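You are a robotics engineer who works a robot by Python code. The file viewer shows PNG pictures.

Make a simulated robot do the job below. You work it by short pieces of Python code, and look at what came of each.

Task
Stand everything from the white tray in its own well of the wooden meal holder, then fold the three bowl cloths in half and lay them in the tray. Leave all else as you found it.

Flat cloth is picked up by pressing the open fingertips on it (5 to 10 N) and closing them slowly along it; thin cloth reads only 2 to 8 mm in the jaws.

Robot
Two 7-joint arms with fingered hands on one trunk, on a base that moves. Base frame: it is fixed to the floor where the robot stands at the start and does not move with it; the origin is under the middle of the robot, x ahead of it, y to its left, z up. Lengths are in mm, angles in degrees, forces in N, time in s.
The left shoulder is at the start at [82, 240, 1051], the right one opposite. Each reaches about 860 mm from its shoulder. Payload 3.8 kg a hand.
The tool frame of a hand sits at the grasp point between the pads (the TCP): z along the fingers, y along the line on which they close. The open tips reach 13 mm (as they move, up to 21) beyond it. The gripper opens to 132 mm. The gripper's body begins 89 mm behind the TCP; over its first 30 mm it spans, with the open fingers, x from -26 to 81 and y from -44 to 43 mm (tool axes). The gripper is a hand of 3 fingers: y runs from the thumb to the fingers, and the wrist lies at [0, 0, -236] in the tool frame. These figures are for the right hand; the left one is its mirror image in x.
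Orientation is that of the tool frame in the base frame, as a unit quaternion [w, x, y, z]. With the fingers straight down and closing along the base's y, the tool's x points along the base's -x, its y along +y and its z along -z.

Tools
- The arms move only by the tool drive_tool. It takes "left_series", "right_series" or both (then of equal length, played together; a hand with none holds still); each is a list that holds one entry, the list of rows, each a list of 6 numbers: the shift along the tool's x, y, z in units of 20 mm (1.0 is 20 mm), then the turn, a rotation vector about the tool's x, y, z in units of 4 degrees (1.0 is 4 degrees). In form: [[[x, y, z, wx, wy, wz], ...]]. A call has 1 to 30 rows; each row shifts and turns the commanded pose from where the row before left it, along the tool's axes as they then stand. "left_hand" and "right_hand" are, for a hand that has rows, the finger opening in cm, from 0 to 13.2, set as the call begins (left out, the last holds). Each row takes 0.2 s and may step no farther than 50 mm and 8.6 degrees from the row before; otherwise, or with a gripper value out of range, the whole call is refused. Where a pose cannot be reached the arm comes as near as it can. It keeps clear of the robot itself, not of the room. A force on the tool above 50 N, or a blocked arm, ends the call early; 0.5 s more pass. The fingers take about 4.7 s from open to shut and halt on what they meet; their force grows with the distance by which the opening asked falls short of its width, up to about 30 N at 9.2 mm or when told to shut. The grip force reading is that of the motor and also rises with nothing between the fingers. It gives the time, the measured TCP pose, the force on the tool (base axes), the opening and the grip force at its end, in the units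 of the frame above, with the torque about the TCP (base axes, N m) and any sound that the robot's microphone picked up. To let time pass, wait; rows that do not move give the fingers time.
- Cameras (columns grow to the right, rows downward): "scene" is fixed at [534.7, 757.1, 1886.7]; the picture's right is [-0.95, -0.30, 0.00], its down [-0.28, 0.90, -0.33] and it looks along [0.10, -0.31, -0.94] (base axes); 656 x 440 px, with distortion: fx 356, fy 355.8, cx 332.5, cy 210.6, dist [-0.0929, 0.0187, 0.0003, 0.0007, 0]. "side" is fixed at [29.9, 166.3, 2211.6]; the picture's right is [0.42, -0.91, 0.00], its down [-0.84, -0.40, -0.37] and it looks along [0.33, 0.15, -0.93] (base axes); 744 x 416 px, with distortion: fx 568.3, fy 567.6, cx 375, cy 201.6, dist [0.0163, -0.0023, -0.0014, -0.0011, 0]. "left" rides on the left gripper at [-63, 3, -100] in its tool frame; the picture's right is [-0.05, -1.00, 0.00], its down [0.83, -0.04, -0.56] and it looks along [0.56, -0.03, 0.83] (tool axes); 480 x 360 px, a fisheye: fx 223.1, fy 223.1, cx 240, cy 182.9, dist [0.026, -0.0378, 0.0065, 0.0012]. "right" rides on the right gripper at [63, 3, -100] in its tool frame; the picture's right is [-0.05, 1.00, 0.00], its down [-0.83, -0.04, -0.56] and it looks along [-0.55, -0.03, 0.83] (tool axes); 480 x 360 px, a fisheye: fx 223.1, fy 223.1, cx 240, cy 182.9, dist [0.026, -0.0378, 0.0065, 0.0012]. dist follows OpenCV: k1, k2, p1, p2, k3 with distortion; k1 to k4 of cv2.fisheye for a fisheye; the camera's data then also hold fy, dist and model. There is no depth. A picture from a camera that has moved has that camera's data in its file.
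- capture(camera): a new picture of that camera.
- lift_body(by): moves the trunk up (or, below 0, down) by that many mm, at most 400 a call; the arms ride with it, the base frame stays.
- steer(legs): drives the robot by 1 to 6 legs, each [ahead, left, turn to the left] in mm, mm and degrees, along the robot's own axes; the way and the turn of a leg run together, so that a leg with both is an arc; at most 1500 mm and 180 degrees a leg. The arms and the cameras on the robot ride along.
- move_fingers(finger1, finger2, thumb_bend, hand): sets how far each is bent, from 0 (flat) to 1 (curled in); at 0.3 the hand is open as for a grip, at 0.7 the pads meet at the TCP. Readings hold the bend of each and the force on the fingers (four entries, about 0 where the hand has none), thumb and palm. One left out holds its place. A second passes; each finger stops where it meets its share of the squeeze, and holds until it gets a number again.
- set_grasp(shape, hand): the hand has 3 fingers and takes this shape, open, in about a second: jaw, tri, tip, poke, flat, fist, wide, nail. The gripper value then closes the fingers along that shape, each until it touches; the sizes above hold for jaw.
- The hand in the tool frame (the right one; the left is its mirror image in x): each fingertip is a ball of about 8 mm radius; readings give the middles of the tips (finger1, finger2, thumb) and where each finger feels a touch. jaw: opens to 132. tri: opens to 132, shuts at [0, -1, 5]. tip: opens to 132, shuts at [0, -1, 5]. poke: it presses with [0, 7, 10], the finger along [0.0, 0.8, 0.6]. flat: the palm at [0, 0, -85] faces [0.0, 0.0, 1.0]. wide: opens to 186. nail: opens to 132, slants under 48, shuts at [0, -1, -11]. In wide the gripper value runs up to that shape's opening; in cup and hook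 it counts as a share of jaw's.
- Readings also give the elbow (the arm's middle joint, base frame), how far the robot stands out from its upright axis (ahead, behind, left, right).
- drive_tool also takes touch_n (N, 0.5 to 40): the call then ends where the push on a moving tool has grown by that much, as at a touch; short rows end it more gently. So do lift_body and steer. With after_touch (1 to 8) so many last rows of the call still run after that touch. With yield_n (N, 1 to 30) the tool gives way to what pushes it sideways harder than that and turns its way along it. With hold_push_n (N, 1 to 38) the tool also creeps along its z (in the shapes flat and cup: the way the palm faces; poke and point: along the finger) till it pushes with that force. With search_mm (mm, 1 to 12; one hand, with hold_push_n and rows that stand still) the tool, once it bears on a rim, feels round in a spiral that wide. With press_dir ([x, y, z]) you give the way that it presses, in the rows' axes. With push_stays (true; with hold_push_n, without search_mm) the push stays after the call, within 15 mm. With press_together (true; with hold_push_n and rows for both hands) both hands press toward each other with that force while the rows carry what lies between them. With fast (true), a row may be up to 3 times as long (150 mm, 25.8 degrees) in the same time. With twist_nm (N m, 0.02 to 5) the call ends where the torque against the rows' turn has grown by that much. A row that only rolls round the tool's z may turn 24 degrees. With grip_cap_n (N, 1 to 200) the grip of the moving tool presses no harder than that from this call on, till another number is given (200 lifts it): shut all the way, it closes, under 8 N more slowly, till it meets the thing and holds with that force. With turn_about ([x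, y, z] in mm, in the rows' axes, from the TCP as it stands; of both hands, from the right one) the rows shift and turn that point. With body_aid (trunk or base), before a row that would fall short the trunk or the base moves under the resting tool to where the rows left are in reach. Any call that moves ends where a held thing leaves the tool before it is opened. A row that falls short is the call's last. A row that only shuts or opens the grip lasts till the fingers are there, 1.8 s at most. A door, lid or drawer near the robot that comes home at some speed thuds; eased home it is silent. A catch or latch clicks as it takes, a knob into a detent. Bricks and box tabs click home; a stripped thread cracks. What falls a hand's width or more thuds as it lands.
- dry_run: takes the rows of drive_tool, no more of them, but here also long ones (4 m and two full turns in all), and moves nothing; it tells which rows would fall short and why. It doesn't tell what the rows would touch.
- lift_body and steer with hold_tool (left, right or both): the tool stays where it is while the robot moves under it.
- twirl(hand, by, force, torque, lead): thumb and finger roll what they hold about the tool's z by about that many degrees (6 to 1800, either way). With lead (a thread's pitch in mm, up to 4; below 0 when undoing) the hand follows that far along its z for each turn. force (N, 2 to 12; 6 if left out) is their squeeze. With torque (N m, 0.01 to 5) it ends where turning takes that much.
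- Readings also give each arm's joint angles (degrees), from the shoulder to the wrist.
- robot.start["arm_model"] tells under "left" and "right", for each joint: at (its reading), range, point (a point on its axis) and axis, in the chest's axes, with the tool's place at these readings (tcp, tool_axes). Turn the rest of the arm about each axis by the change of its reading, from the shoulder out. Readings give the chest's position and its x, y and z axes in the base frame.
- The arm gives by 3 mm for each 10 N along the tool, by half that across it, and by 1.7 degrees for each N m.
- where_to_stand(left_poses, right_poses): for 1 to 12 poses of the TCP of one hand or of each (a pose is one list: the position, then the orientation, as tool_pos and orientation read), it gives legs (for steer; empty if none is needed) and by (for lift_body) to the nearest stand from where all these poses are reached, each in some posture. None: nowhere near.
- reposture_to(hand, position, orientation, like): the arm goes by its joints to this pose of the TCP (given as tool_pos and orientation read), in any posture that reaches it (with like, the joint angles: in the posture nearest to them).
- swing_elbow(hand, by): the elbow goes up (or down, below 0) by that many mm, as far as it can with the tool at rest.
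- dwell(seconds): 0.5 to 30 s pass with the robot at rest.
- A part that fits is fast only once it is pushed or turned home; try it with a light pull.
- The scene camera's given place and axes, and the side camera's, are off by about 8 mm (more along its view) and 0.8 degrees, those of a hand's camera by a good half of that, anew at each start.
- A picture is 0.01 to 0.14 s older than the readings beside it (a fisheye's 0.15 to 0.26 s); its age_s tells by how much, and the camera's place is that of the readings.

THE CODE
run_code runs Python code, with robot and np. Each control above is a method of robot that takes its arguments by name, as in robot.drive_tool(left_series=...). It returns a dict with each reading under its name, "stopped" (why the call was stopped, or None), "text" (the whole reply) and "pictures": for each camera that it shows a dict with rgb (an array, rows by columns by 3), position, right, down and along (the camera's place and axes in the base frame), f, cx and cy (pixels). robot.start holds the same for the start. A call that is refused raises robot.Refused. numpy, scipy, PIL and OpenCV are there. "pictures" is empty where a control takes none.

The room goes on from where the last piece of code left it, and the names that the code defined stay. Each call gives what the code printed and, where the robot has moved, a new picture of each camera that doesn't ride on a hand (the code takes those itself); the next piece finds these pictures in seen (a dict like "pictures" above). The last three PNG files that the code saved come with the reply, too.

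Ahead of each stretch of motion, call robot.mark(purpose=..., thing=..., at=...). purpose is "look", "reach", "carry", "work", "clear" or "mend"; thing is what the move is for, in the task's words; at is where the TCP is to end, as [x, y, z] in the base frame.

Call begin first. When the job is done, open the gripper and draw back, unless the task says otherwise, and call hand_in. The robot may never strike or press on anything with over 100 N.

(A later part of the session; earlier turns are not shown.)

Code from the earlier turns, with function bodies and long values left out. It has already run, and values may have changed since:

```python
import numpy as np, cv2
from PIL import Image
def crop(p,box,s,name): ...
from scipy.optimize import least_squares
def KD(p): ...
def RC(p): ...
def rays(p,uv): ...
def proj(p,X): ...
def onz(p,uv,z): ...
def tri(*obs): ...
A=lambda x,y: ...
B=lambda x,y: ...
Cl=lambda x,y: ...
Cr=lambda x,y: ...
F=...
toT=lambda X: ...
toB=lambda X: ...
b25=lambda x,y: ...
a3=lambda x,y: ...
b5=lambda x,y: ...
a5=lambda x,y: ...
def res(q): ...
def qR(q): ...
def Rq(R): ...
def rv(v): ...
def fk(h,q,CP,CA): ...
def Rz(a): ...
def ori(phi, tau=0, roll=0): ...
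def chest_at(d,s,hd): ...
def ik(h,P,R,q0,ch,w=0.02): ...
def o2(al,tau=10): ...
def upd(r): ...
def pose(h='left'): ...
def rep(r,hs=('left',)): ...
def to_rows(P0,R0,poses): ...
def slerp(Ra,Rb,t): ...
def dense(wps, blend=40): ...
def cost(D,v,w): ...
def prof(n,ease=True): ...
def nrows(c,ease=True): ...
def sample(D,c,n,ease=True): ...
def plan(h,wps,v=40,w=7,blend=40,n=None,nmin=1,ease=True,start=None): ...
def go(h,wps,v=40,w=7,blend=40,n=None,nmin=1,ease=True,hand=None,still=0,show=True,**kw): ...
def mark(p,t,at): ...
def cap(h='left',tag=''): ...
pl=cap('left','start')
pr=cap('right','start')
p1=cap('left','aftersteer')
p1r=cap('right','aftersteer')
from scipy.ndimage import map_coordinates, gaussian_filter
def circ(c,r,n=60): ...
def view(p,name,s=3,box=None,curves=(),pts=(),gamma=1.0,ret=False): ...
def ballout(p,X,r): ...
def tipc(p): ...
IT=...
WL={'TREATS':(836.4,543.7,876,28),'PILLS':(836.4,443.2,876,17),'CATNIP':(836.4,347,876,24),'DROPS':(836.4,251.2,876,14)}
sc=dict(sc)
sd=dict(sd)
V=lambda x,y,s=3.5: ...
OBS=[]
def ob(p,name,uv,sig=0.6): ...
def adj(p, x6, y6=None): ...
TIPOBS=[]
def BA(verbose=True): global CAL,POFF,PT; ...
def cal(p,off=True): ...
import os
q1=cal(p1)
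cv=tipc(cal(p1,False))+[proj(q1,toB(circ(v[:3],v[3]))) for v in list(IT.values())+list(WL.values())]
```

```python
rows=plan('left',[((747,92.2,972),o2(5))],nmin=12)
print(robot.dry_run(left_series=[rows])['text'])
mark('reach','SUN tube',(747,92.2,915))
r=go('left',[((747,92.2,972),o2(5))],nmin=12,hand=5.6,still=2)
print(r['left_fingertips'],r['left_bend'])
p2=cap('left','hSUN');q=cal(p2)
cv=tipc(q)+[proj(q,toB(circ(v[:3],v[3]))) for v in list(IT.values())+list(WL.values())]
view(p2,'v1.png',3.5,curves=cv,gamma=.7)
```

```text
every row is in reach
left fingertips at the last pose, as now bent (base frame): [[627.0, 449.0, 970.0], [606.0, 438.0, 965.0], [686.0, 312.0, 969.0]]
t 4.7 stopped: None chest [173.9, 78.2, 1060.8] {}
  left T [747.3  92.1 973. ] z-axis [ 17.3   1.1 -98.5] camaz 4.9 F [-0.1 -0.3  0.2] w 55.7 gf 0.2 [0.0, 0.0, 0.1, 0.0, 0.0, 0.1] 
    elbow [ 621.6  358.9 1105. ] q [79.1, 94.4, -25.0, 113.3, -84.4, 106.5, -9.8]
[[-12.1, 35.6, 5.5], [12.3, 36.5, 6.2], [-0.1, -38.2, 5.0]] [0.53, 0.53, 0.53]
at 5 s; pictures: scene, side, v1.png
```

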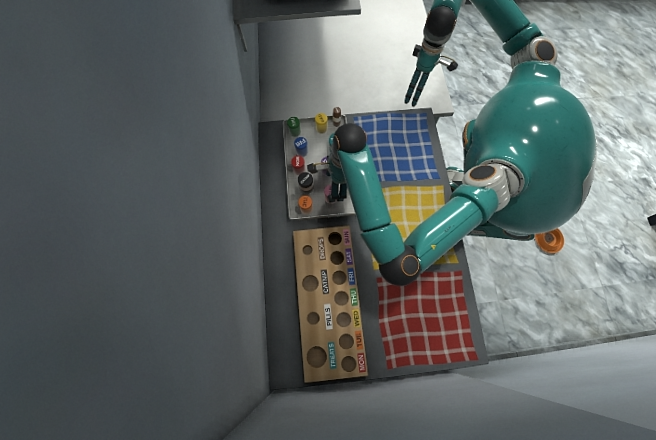

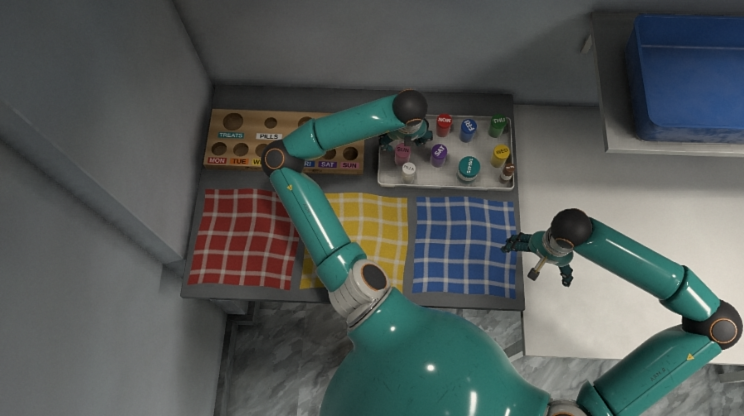

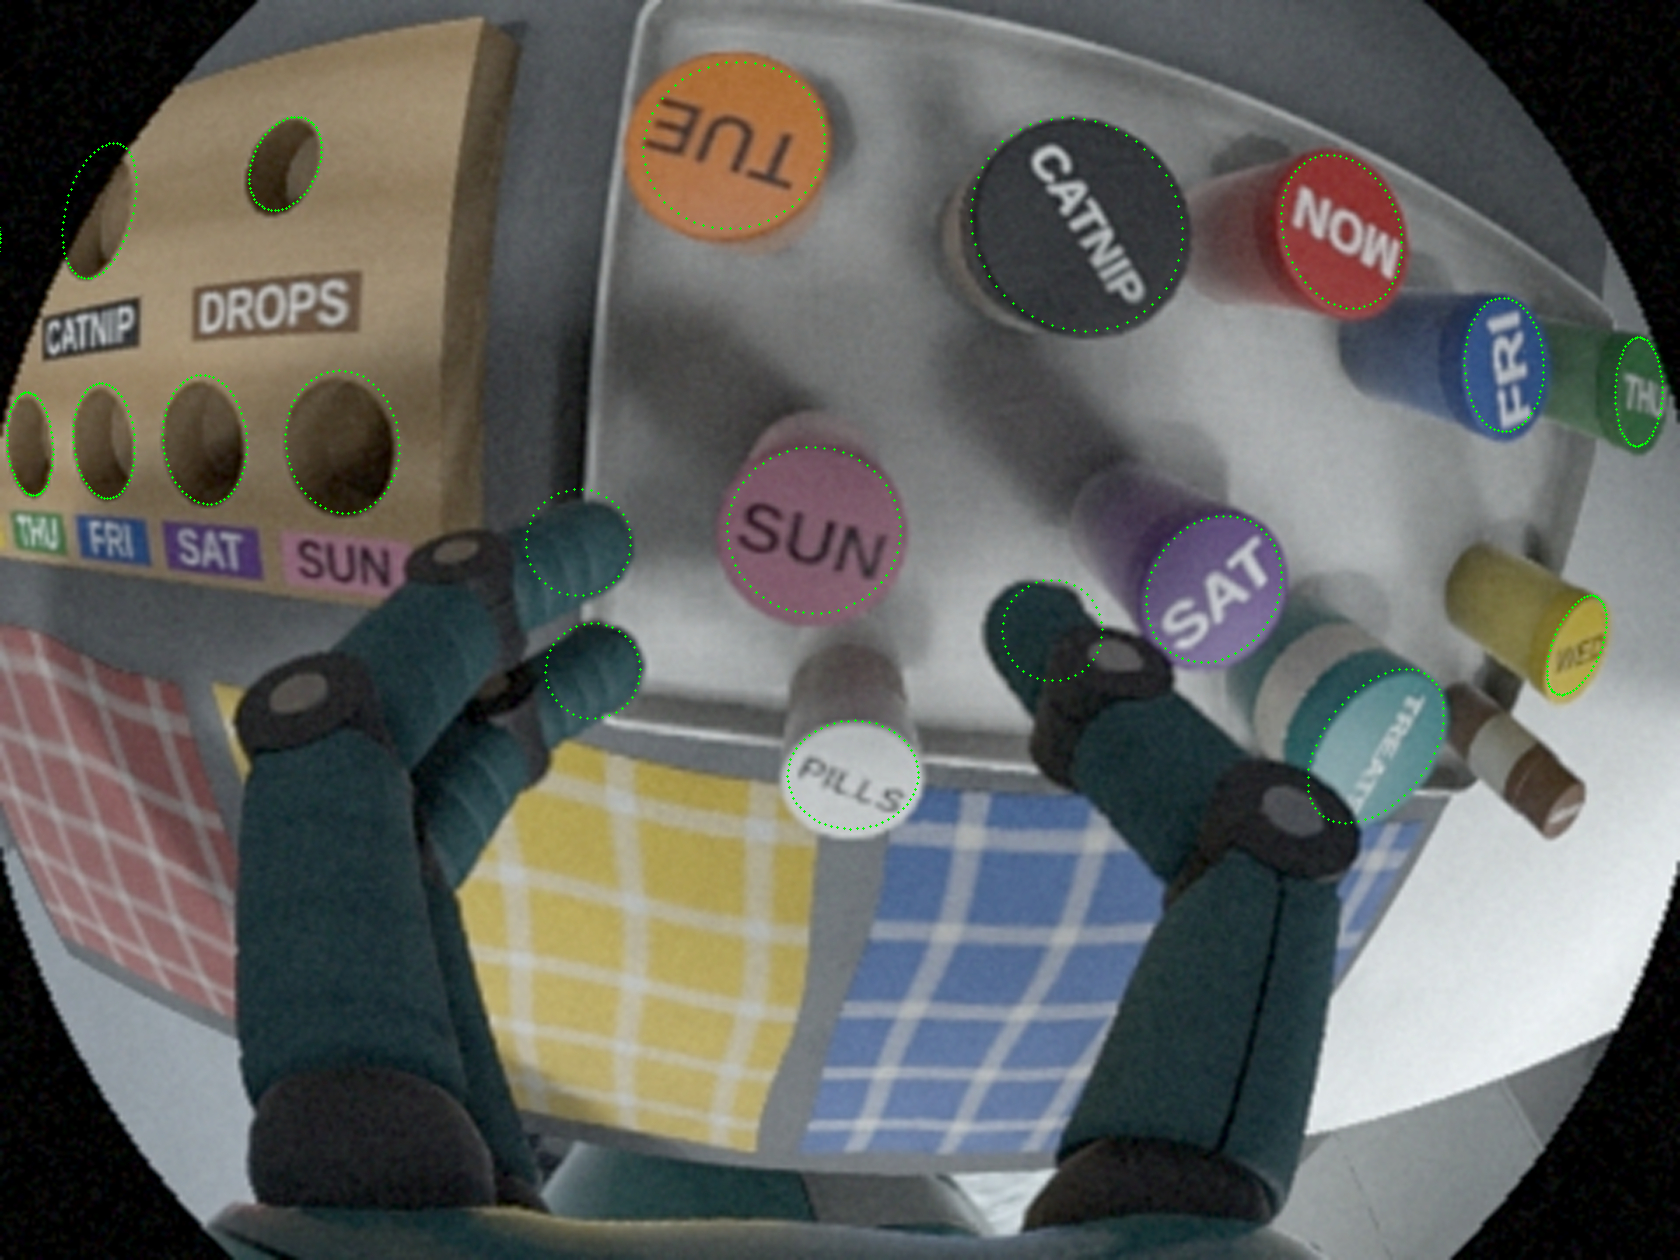

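```python
def edges(p,c,r,rng=3.5,n=72,skip=None,sig=.7):
    im=np.stack([gaussian_filter(p['rgb'][...,i].astype(float),sig) for i in range(3)],-1)
    im=np.sqrt(im+4)
    a=np.linspace(0,2*np.pi,n,endpoint=False);out=[];w=[]
    u0=proj(p,toB(circ(c,r,n)));t=np.roll(u0,-1,0)-np.roll(u0,1,0);nr=np.c_[t[:,1],-t[:,0]];nr/=np.linalg.norm(nr,axis=1)[:,None]
    ts=np.arange(-rng,rng+.01,.1)
    for i in range(n):
        if skip is not None and skip(np.degrees(a[i])): continue
        uv=u0[i]+ts[:,None]*nr[i]
        if p['model']=='fisheye' and (np.hypot(*(uv-[240,180]).T).max()>236 or uv[:,1].min()<2):continue
        g=np.stack([map_coordinates(im[...,k],[uv[:,1]+.4*nr[i,1],uv[:,0]+.4*nr[i,0]],order=1)-map_coordinates(im[...,k],[uv[:,1]-.4*nr[i,1],uv[:,0]-.4*nr[i,0]],order=1) for k in range(3)],-1)
        g=gaussian_filter(np.linalg.norm(g,axis=1),4);j=g.argmax()
        if 0<j<len(ts)-1 and g[j]>.18: out.append(uv[j]);w.append(g[j])
    return np.array(out),np.array(w)
def fitc(p,c,r,free_r=False,rngs=(4,2.5,1.5),skip=None,free_z=False):
    c=np.array(c,float)
    for rg in rngs:
        E,w=edges(p,c,r,rg,skip=skip)
        if len(E)<8: return c,r,99,E
        def f(x):
            X=toT(onz(p,E,x[2] if free_z else c[2]));return (np.hypot(*(X[:,:2]-x[:2]).T)-(x[2] if free_r else r))*np.sqrt(np.minimum(w,1))
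        s=least_squares(f,np.r_[c[:2],c[2] if free_z else r],loss='cauchy',f_scale=.3)
        c[:2]=s.x[:2]
        if free_r:r=s.x[2]
        if free_z:c[2]=s.x[2]
    return c,r,float(np.median(abs(s.fun))),E
RL={'CATNIP':23,'PILLS':16.5,'TREATS':26.5}
cv=[];ep=[]
for P_ in (p1,p2):
  q=cal(P_)
  for k,v in list(IT.items())+[('w'+k,v) for k,v in WL.items()]:
    if P_ is p1 and k not in('SUN','PILLS','SAT','wDROPS','wCATNIP','wPILLS','wTREATS','wSUN','wSAT'):continue
    if P_ is p2 and k not in list(IT)+['wDROPS','wSUN','wSAT','wFRI','wTHU']:continue
    c,r_,e,E=fitc(q,v[:3],v[3] if k[0]=='w' else RL.get(k,19.7),True,rngs=(3,2,1.5))
    print(P_['tag'],k,c,round(r_,2),round(e,2),len(E))
    if P_ is p2: cv.append(proj(q,toB(circ(c,r_))));ep.append(E)
    OBS[:]=[o for o in OBS if not(o[0] is P_ and o[1]==k)];ob(P_,k,proj(q,toB(c))[0],.3)
view(p2,'v1.png',3.5,pts=ep,gamma=.7)
q=cal(p2,False);P,R=p2['tool']
def ontool(q,uv,x):
    P,R=q['tool'];o=R.T@(q['position']-P);d=rays(q,uv)@R;return o+d*((x-o[0])/d[:,0])[:,None]
print(ontool(q,[V(460,555),V(405,572),V(300,693),V(236,715)],-21),ontool(q,[V(1115,658),V(1172,670),V(1295,808),V(1360,835)],-9))
ob(p2,'hold_fr',V(486,17));ob(p2,'DROPS',V(1567,808),1);ob(sc,'DROPS',A(347,57),1);ob(sd,'DROPS',B(1322,343),1)
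BA()
for n in PT:
    if n[0]=='w' or n.isupper():print(n,toT(PT[n]))
```

```text
aftersteer SUN [748.9  91.7 923. ] 19.74 0.17 71
aftersteer SAT [749.9  -1.6 924.2] 19.48 0.23 49
aftersteer PILLS [694.4  76.1 929.6] 16.37 0.12 72
aftersteer wTREATS [836.  545.9 887.7] 26.39 0.25 72
aftersteer wPILLS [835.6 445.4 887.7] 16.48 0.19 72
aftersteer wCATNIP [835.1 349.7 887.6] 22.74 0.14 72
aftersteer wDROPS [834.7 254.  887.7] 14.39 0.11 72
aftersteer wSAT [752.6 285.5 887.7] 19.72 0.12 72
aftersteer wSUN [752.2 228.  887.7] 19.81 0.12 71
hSUN TUE [826.9 120.1 919.4] 20.64 0.17 69
hSUN CATNIP [820.6  48.4 925.9] 22.83 0.15 66
hSUN MON [838.6 -14.7 923.7] 19.99 0.2 68
hSUN FRI [825.  -78.8 923.8] 19.96 0.26 68
hSUN THU [ 840.5 -157.6  922.7] 17.93 0.16 22
hSUN SUN [748.4  92.7 923. ] 20.0 0.17 59
hSUN SAT [748.9  -1.1 924.2] 19.36 0.12 67
hSUN WED [ 752.8 -160.4  923.2] 19.3 0.27 68
hSUN PILLS [693.5  76.8 929.6] 16.36 0.1 71
hSUN TREATS [709.7 -78.2 921.8] 26.64 0.25 58
hSUN wDROPS [833.6 254.4 887.7] 14.29 0.11 72
hSUN wTHU [752.  400.6 887.7] 19.82 0.21 25
hSUN wFRI [751.5 342.7 887.7] 19.68 0.18 72
hSUN wSAT [751.4 285.7 887.7] 19.72 0.12 72
hSUN wSUN [751.2 228.5 887.7] 19.73 0.11 72
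[[-21.   44.2 -15.9]
 [-21.   50.1 -20.4]
 [-21.   50.7 -45. ]
 [-21.   56.9 -49.4]] [[ -9.  -40.4 -15.4]
 [ -9.  -48.1 -17.7]
 [ -9.  -54.7 -43.9]
 [ -9.  -61.9 -48.8]]
scene sc 34 rms 0.22 off None []
side sd 32 rms 0.21 off None []
left start 7 rms 0.23 off [-0.1 -0.4 -2.4 -0.   0.  -0.1] []
right start 5 rms 0.28 off [-0.3  0.4 -0.6 -0.1 -0.1  0.1] []
right aftersteer 3 rms 0.16 off [-0.4 -0.6  0.4  0.   0.   0. ] []
left aftersteer 17 rms 0.3 off [ 0.5 -1.  -2.3 -0.   0.1  0.1] []
left hSUN 16 rms 0.12 off [ 1.8  0.3 -2.2  0.  -0.  -0. ] []
{'scene': array([ 3.2,  4.4, -6.3, -0.1,  0.2,  0.4]), 'side': array([ -0.9,  -1.4, -14.2,   0. ,   0. ,   0. ]), 'left': array([ 1.9, -2.3,  4.9, -0. ,  0.4,  0.3]), 'right': array([-0.8, -1.6, -0.9, -0.1,  0. , -0.7])} cloth z 853.5733715764841 holder z 881.5749201536731
CATNIP [821.1  49.  921.5]
DROPS [ 702.5 -175.1  935.7]
FRI [825.5 -77.9 920.1]
MON [839.3 -14.3 919.2]
PILLS [694.2  77.5 925.3]
SAT [749.5  -0.7 919.4]
SUN [749.   93.3 919.1]
THU [ 841.1 -156.6  919.1]
TREATS [710.5 -77.  918. ]
TUE [827.2 120.5 916.2]
WED [ 753.5 -159.2  919.6]
wCATNIP [835.  351.9 881.6]
wDROPS [834.5 255.9 881.6]
wMON [753.5 575.5 881.6]
wPILLS [835.4 448.  881.6]
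wSAT [751.8 287.6 881.5]
wSUN [751.6 229.8 881.6]
wTHU [752.4 402.6 881.6]
wTREATS [835.8 548.7 881.6]
wTUE [752.7 518.  881.6]
wWED [752.7 460.  881.6]
at 5 s; pictures: v1.png
```

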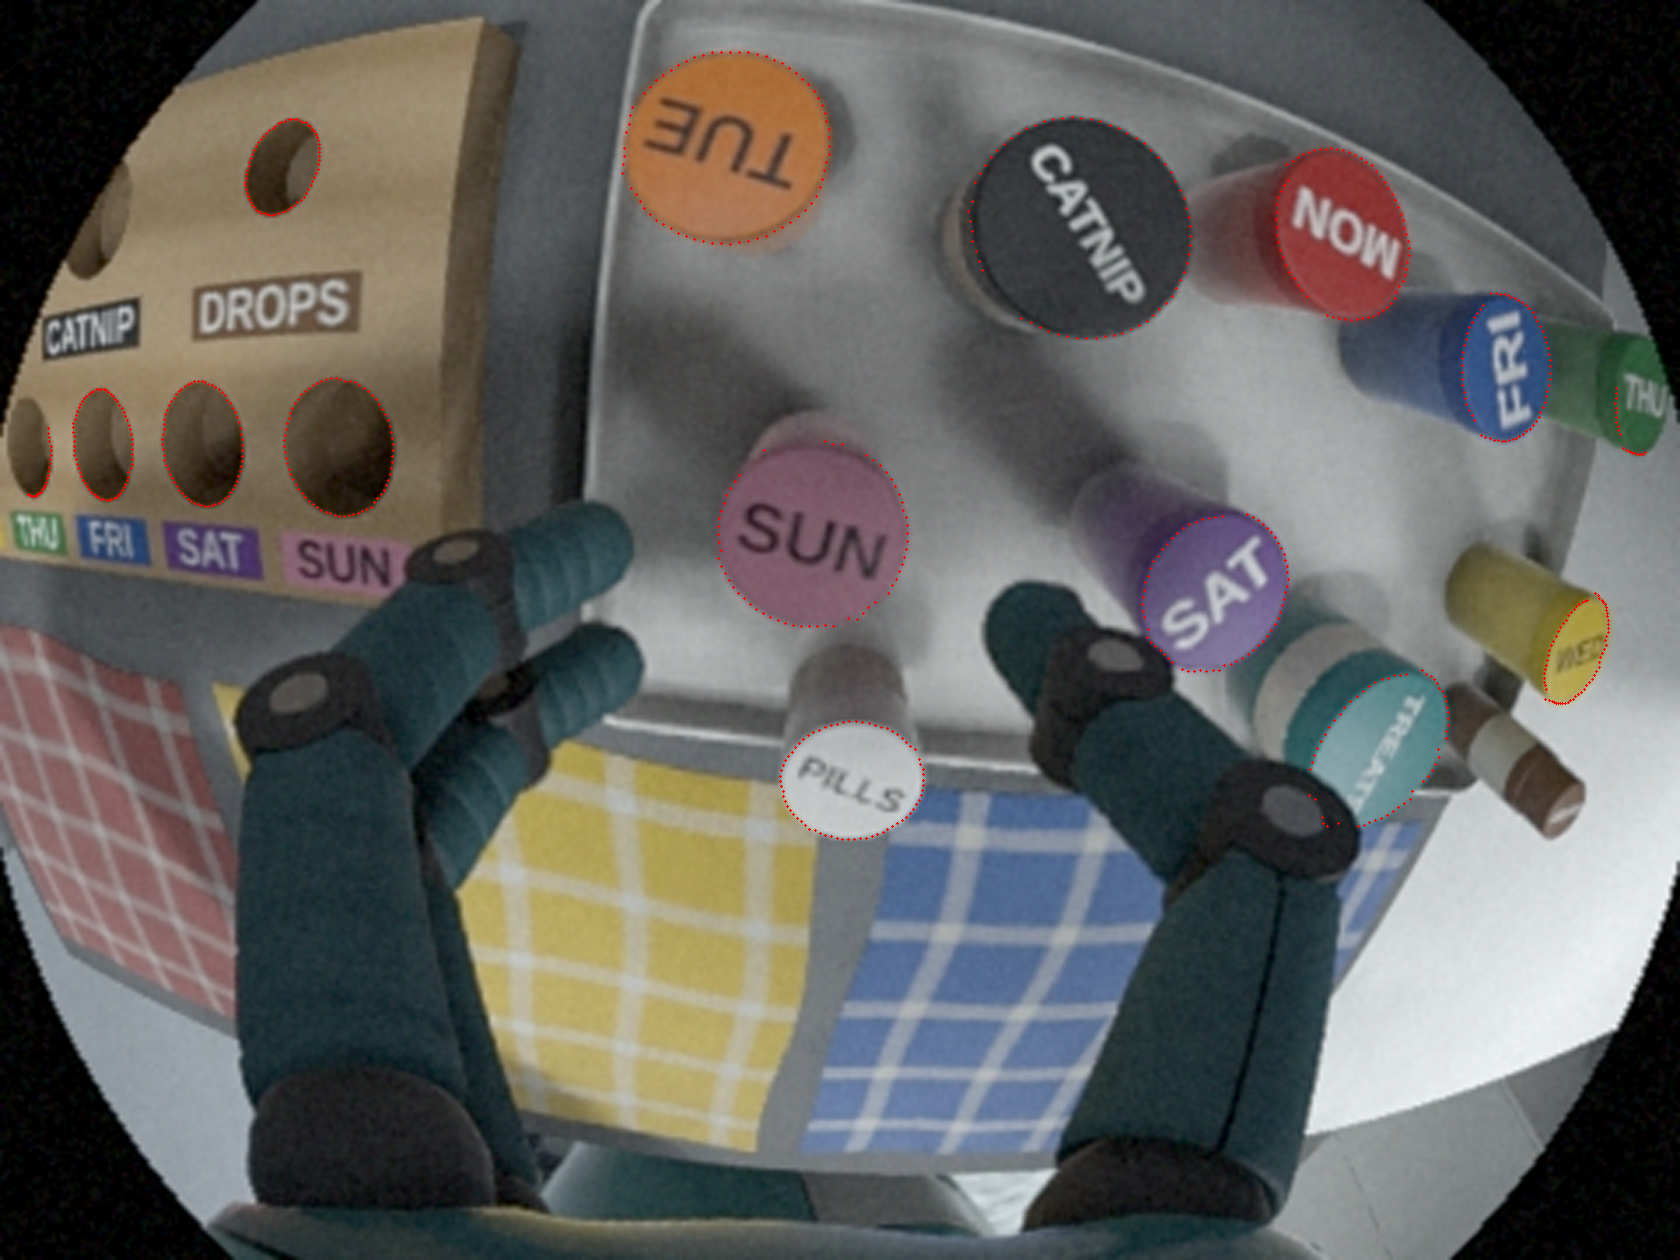

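```python
TIPOBS[:]=[(p2,np.array([-12,36,5.8]),np.array(V(589,548)),1.5),(p2,np.array([12,36,5.8]),np.array(V(602,665)),1.5),(p2,np.array([0,-37,5.]),np.array(V(1034,630)),1.5),
 (p1,np.array([-12,74,4.8]),np.array(V(380,540)),2),(p1,np.array([12,74,4.8]),np.array(V(420,655)),2),(p1,np.array([0,-75,4.]),np.array(V(1233,642)),2)]
BA()
def refresh():
    for k in list(IT):
        if k in PT: IT[k]=tuple(toT(PT[k]))+(RL.get(k,20),)
    for k in WL:
        if 'w'+k in PT: WL[k]=tuple(toT(PT['w'+k]))+({'TREATS':27,'PILLS':16.8,'CATNIP':23.2,'DROPS':14.6}.get(k,20.2),)
refresh()
for k,v in list(IT.items())+list(WL.items()):print(k,np.array(v))
q=cal(p2);zt=toT(PT['yel_fl'])[2]
cv=tipc(cal(p2,False))
for k,v in IT.items():
    cv+=[proj(q,toB(circ((v[0],v[1],zt+1.5),v[3]-2.5))),proj(q,toB(circ((v[0],v[1],v[2]-10),v[3])))]
for k in('SUN','SAT','DROPS'):v=WL[k];cv+=[proj(q,toB(circ((v[0],v[1],v[2]-22),v[3])))]
view(p2,'v1.png',3.5,curves=cv,gamma=.7)
```

```text
scene sc 34 rms 0.27 off None []
side sd 32 rms 0.25 off None []
left start 7 rms 0.24 off [-0.9 -0.8 -3.5 -0.   0.1 -0.1] []
right start 5 rms 0.28 off [-0.3  0.3 -0.6 -0.1 -0.1  0.1] []
right aftersteer 3 rms 0.16 off [-0.4 -0.7  0.6  0.   0.   0. ] []
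left aftersteer 17 rms 0.32 off [-0.  -0.7 -3.9 -0.2  0.2  0. ] []
left hSUN 16 rms 0.11 off [ 1.6 -0.1 -4.  -0.3 -0.  -0. ] []
{'scene': array([ 2.9,  3.7, -9. , -0.1,  0.2,  0.4]), 'side': array([ -0.1,  -1.4, -16.4,   0. ,   0. ,  -0. ]), 'left': array([ 2.1, -1.8,  2.2,  0. ,  0.4,  0.3]), 'right': array([-1. , -1. , -1.3, -0.2,  0. , -0.7])} cloth z 854.2405096096525 holder z 880.5706160268033
TUE [827.7 120.  916.6  20. ]
CATNIP [821.7  48.3 921.8  23. ]
MON [840.2 -16.2 918.7  20. ]
FRI [825.9 -78.5 921.6  20. ]
THU [ 841.4 -156.7  921.3   20. ]
SUN [749.4  92.8 919.9  20. ]
SAT [749.9  -1.2 920.7  20. ]
WED [ 753.9 -159.4  921.6   20. ]
PILLS [694.7  77.1 926.3  16.5]
TREATS [710.9 -77.4 919.7  26.5]
TREATS [836.5 549.4 880.6  27. ]
PILLS [836.1 448.7 880.6  16.8]
CATNIP [835.7 352.4 880.6  23.2]
DROPS [835.3 256.1 880.6  14.6]
MON [753.9 576.2 880.6  20.2]
TUE [753.1 518.5 880.6  20.2]
WED [753.1 460.3 880.6  20.2]
THU [752.9 402.8 880.6  20.2]
FRI [752.8 341.9 887.7  20.5]
SAT [752.1 288.  880.5  20.2]
SUN [751.8 229.9 880.6  20.2]
at 5 s; pictures: v1.png
```

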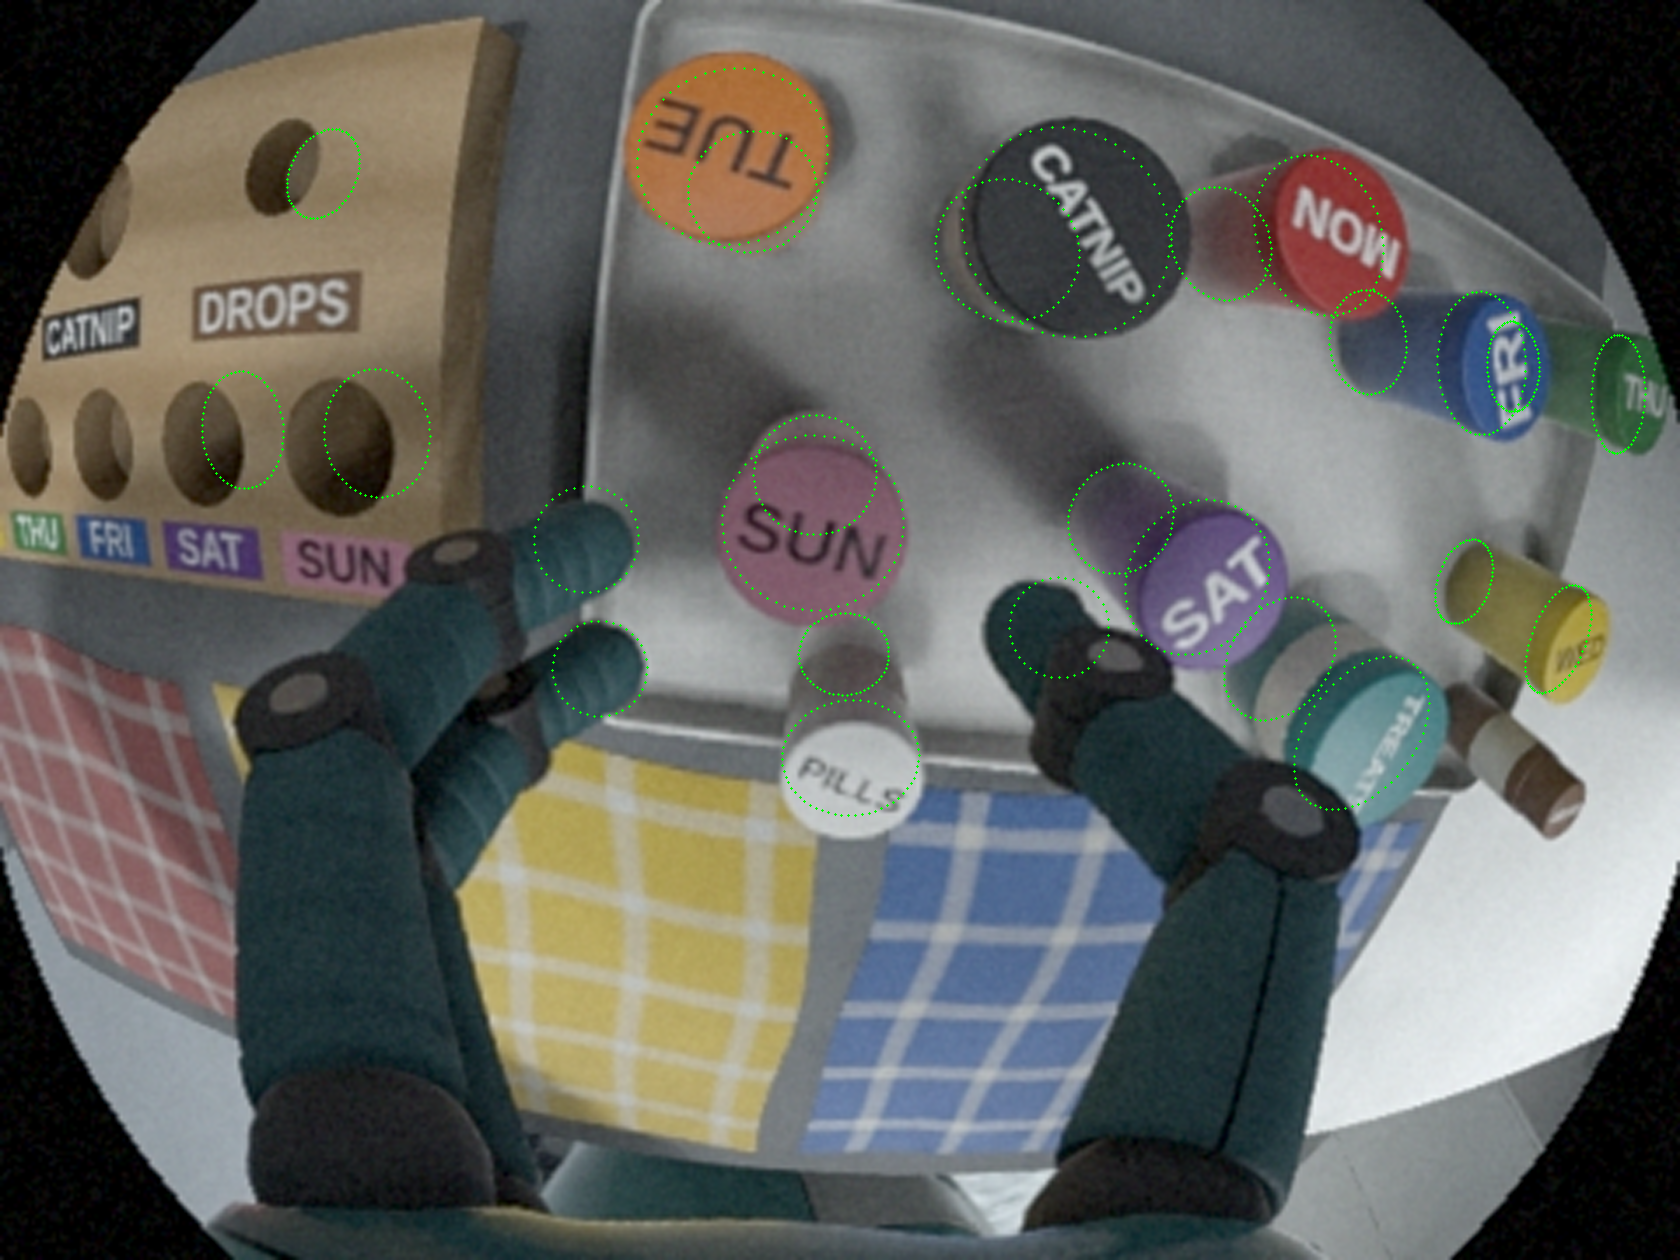

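```python
DZ=4.0
GC=np.array([0,1.0,5.5])
def locate(p,c,r,**kw):
    q=cal(p,False);c2,r2,e,E=fitc(q,c,r,**kw);return c2,r2,e,E
c,r_,e,E=locate(p2,(749.4,92.8,924),20,free_r=True);print(c,r_,e,len(E))
def tcp_for(c,R,gc=GC): return np.array(c,float)-toT(R@gc)
R=o2(5);G=tcp_for([c[0],c[1],904],R);print(G)
mark('reach','SUN tube',G)
r=go('left',[(G,R)],v=22)
r=upd(robot.drive_tool(left_series=[[[0]*6]],left_hand=0,grip_cap_n=10));rep(r);print(r['text'])
p3=cap('left','gSUN');q=cal(p3,False)
view(p3,'v1.png',3.5,curves=tipc(q)+[proj(q,toB(circ(c,20)))],gamma=.7)
```

```text
[748.2  93.8 924. ] 19.884579475341212 0.16369178327462341 58
[747.4  92.7 909.4]
t 6.0 stopped: None chest [173.8, 78.3, 1060.7] {}
  left T [746.9  93.4 909.2] z-axis [ 17.5   2.1 -98.4] camaz 5.2 F [-0.1 -0.2  0.1] w 55.7 gf 0.2 [0.0, 0.0, 0.0, 0.1, 0.1, 0.1] 
    elbow [ 616.7  369.7 1094.1] q [69.9, 95.3, -26.9, 117.3, -88.9, 97.2, -8.2]
t 7.7 stopped: None chest [173.9, 78.3, 1060.7] {}
  left T [747.1  93.4 908.9] z-axis [ 17.5   2.1 -98.4] camaz 5.2 F [-0.  -0.3  0. ] w 29.1 gf 9.8 [5.9, 4.4, 0.1, 0.0, 10.4, 0.0] 
    elbow [ 616.7  369.7 1094.1] q [69.9, 95.3, -26.9, 117.3, -88.9, 97.1, -8.2]
clock: 7.7
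left_tool_pos: [650.6, 379.0, 908.9]
left_orientation: [0.085, -0.244, 0.966, 0.024]
left_force: [0.1, -0.3, 0.0]
left_mean force: [0.11, -0.37, 0.17]
left_wrist_torque: [0.04, 0.02, 0.02]
left_grip_width: 29.1
left_finger_force: 9.8
left_shape: jaw
left_bend: [0.61, 0.62, 0.61]
left_finger forces: [5.9, 4.4, 0.1, 0.0, 10.4, 0.0]
left_fingertips: [[-11.9, 23.4, 6.2], [12.3, 21.2, 4.6], [0.9, -23.5, 4.3]]
left_touch: [[-9.1, 18.6, 5.1], [7.9, 15.6, 5.9], [0.5, -18.2, 4.5]]
left_joint angles: [69.9, 95.3, -26.9, 117.3, -88.9, 97.1, -8.2]
left_elbow: [422.2, 582.0, 1094.1]
right_tool_pos: [489.7, -16.7, 999.7]
right_orientation: [-0.001, 0.091, 0.996, 0.003]
right_force: [-0.1, 0.2, -0.5]
right_mean force: [-0.09, 0.09, -0.28]
right_wrist_torque: [-0.04, -0.02, 0.0]
right_grip_width: 131.8
right_finger_force: 0.0
right_shape: jaw
right_bend: [0.3, 0.3, 0.3]
right_finger forces: [0.1, 0.0, 0.0, 0.0, 0.0, 0.1]
right_fingertips: [[11.6, 74.0, 4.8], [-11.7, 73.9, 4.3], [-0.8, -74.4, 4.4]]
right_joint angles: [132.1, 53.1, -66.5, 116.2, 115.4, -96.7, 6.3]
right_elbow: [442.1, -309.0, 1186.9]
left joints allow a turn about the tool's z of: [160.0, -180.0]
trunk travel left (down, up): [-361.0, 120.0]
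robot x, y, heading: [130.2, 85.0, -9.9]
stands out: [520.0, 280.0, 610.0, 400.0]
chest position: [173.9, 78.3, 1060.7]
chest axes: [[0.8689, -0.1532, -0.4707], [0.1736, 0.9848, 0.0], [0.4635, -0.0817, 0.8823]]
at 8 s; pictures: scene, side, v1.png
```

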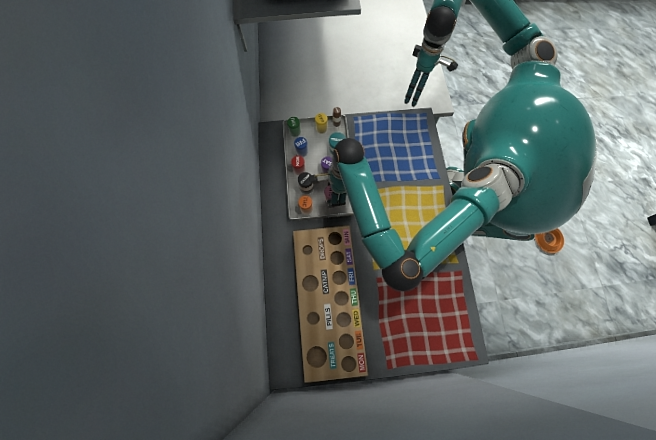

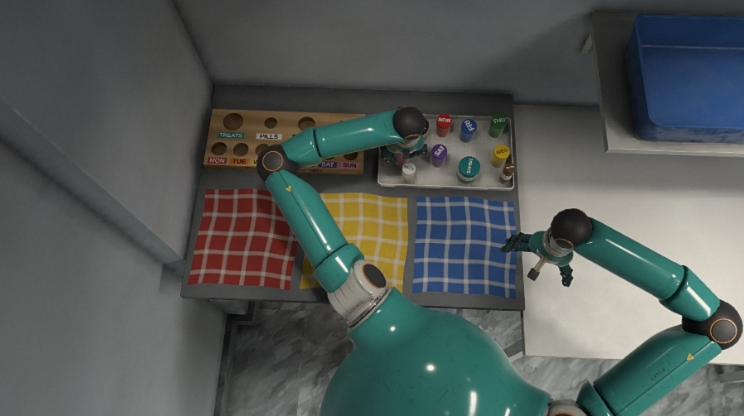

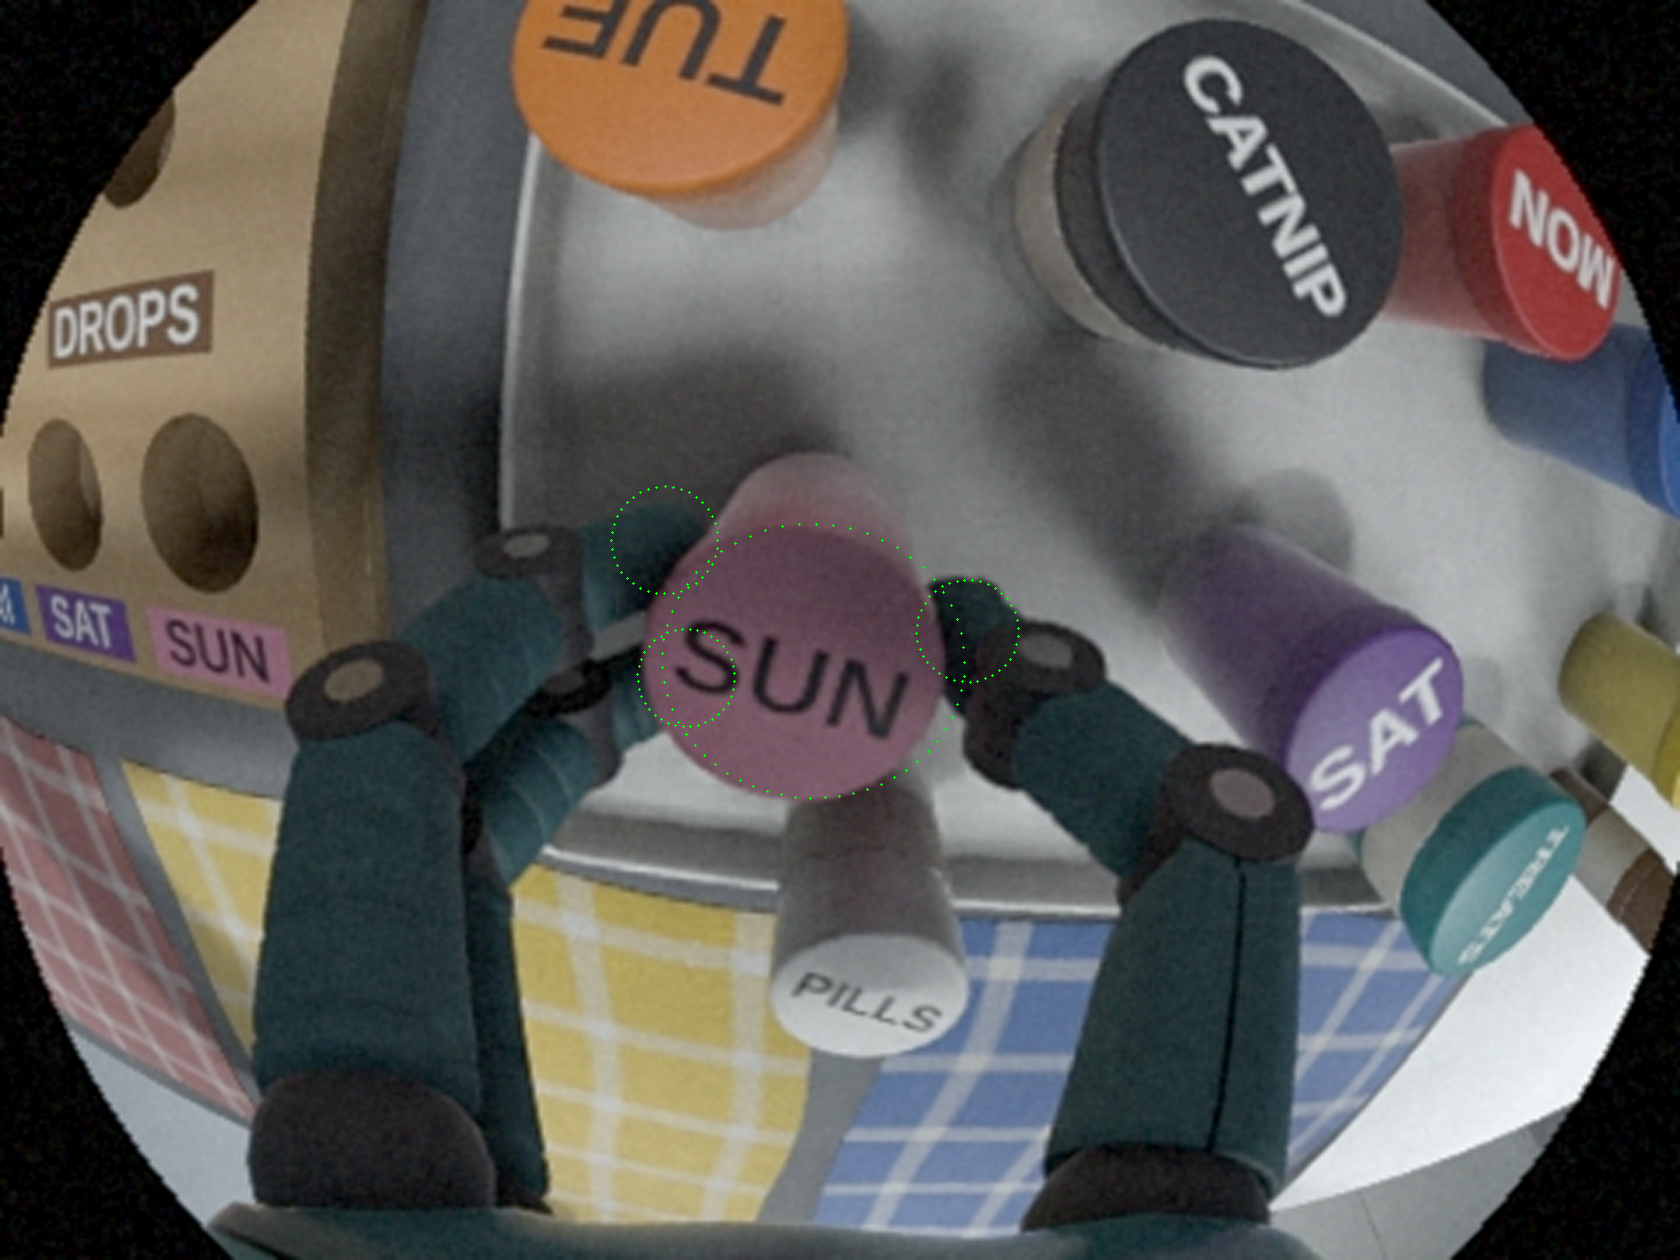

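```python
q=cal(p3,False)
cl,rl,e,E1=fitc(q,(748.2,96,924),20,free_r=True);print('lid',cl,rl,e,len(E1))
arc=lambda c0,hw:(lambda a:abs((a-c0+180)%360-180)>hw)
cb,rb,e,E2=fitc(q,(748.2,95,859.5),18,skip=arc(5,65));print('foot',cb,rb,e,len(E2))
cb0,rb,e,E0=fitc(cal(p2,False),(748.2,94,859.5),18,skip=arc(5,60),rngs=(2,1.5));print('foot before',cb0,rb,e,len(E0))
for k,z,rr in(('TUE',924,20),('CATNIP',926,23),('SAT',924,20),('PILLS',930,16.5)):
    for P_ in (p2,p3):
        c_,r_,e,E=fitc(cal(P_,False),IT[k][:2]+(z,),rr,free_r=True);print(k,P_['tag'],c_,round(r_,2),round(e,2),len(E))
P,R=pose();print('lid in tool',R.T@(toB(cl)-P),'foot',R.T@(toB(cb)-P))
view(p3,'v1.png',6,box=(150,100,330,260),pts=[E1,E2],gamma=.6)
```

```text
lid [747.6  96.3 924. ] 19.998479569942262 0.11748911974570575 63
foot [747.7  96.  859.5] 18 0.10311001642972073 19
foot before [748.6  95.1 859.5] 18 0.04738909941146119 15
TUE hSUN [825.7 120.6 924. ] 20.12 0.17 69
TUE gSUN [826.2 120.7 924. ] 20.05 0.08 33
CATNIP hSUN [820.3  49.3 926. ] 22.92 0.16 66
CATNIP gSUN [821.   47.7 926. ] 23.0 0.07 60
SAT hSUN [748.4  -0.4 924. ] 19.45 0.12 68
SAT gSUN [748.2  -0.7 924. ] 19.4 0.19 62
PILLS hSUN [693.3  77.9 930. ] 16.32 0.09 71
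PILLS gSUN [692.5  77.4 930. ] 16.19 0.09 72
lid in tool [ -3.4   2.9 -14.7] foot [ 7.9  2.3 48.8]
at 8 s; pictures: v1.png
```

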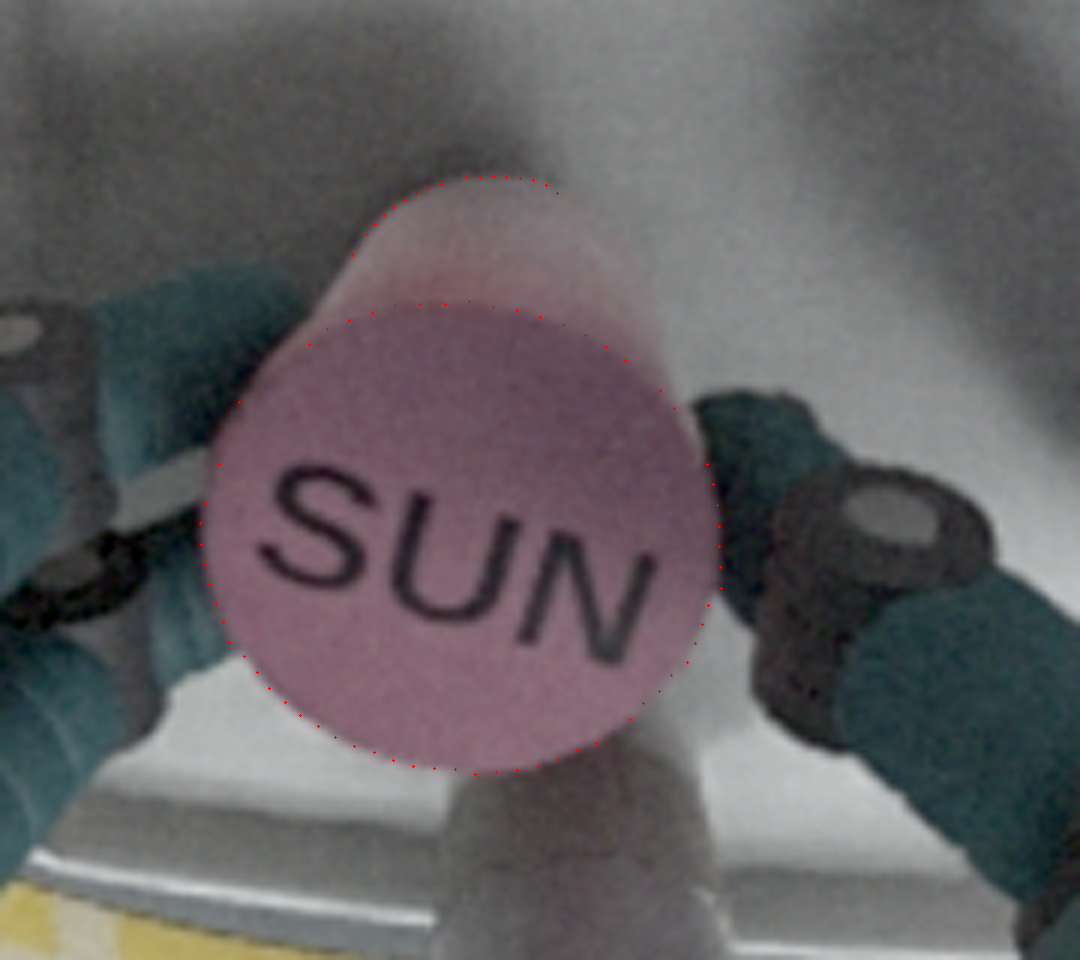

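```python
GC=np.array([0.2,2.7,5.5])
WL['FRI']=(752.5,345.4,880.6,20.2)
WM={k:np.array(v[:2]) for k,v in WL.items()};WR={k:v[3] for k,v in WL.items()}
for i,k in enumerate('MON TUE WED THU FRI SAT SUN'.split()): WM[k]=np.array([753.7-0.3*i,576.0-57.68*i])
FILLED=set();HZ=884.5
def wood(rgb):
    r,g,b=rgb.T;return (r>g*1.08)&(g>b*1.1)&(r<g*1.55)&(g<b*1.9)&(r>22)
def fit_holder(p,k,x0=(0,0,0),R_=130,rngs=(5,3,2),verbose=True):
    q=cal(p,False);x=np.array(x0,float);ks=[j for j in WM if j not in FILLED and np.linalg.norm(WM[j]-WM[k])<R_]
    im=cv2.GaussianBlur(p['rgb'].astype(np.float32),(0,0),1)
    col=lambda uv:np.stack([map_coordinates(im[...,i],[uv[:,1],uv[:,0]],order=1) for i in range(3)],-1)
    for rg in rngs:
        Es=[]
        for j in ks:
            c=np.r_[WM[j]+x[:2],HZ+x[2]];E,w=edges(q,c,WR[j],rg)
            if len(E)<3: continue
            n=E-proj(q,toB(c));n/=np.linalg.norm(n,axis=1)[:,None]
            o,i_=col(E+2.5*n),col(E-2*n);m=wood(o)&(i_.sum(1)<o.sum(1)*.95)&(i_[:,0]>=i_[:,1])&(i_[:,1]>=i_[:,2]-1)
            if m.sum()>2: Es.append((j,E[m]))
        def f(x): return np.r_[np.concatenate([(np.hypot(*(toT(onz(q,E,HZ+x[2]))[:,:2]-WM[j]-x[:2]).T)-WR[j])*(1.5 if j==k else 1) for j,E in Es]),x[2]*.3]
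        s=least_squares(f,x,loss='cauchy',f_scale=.35);x=s.x
    if verbose:print('holder shift',x,'med',np.median(abs(s.fun)).round(2),[(j,len(E)) for j,E in Es])
    return x,Es
foot=R_foot=pose()[1].T@(toB([747.7,96.1,859.5])-pose()[0])
R=o2(8)
H=tcp_for([WM['SUN'][0]-.8,WM['SUN'][1]+.6,HZ+16],R,foot)
P0=toT(pose()[0])
mark('carry','SUN tube',H-[0,0,37])
r=go('left',[(P0+[0,0,55],pose()[1]),(H+[0,0,8],R),(H,R)],v=32,blend=25)
p4=cap('left','wSUN');q=cal(p4,False)
x,Es=fit_holder(p4,'SUN')
P,R=pose();ft=toT(P+R@foot);print('foot pred',ft)
cb,rb,e,E2=fitc(q,ft,18,skip=arc(8,65),rngs=(2,1.5));print('foot',cb,e,len(E2))
view(p4,'v1.png',3.5,pts=[E for j,E in Es]+[E2],curves=[proj(q,toB(circ(np.r_[WM[j]+x[:2],HZ+x[2]],WR[j]))) for j in WM],gamma=.7)
```

```text
t 9.8 stopped: None chest [174.2, 78.4, 1059.3] {}
  left T [750.5 227.8 950.3] z-axis [ 17.4   2.3 -98.4] camaz 7.7 F [ 0.1 -0.3 -0.6] w 29.1 gf 10.0 [5.9, 4.4, 0.0, 0.0, 10.3, 0.0] 
    elbow [ 488.3  418.1 1230. ] q [68.3, 131.8, -44.3, 115.8, -67.1, 72.1, -33.8]
holder shift [-1.9 -2.2  2.7] med 0.17 [('DROPS', 72), ('FRI', 72), ('SAT', 44), ('SUN', 13)]
foot pred [750.9 230.3 900.9]
foot [751.4 229.9 900.9] 0.30692070995128873 19
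at 10 s; pictures: scene, side, v1.png
```

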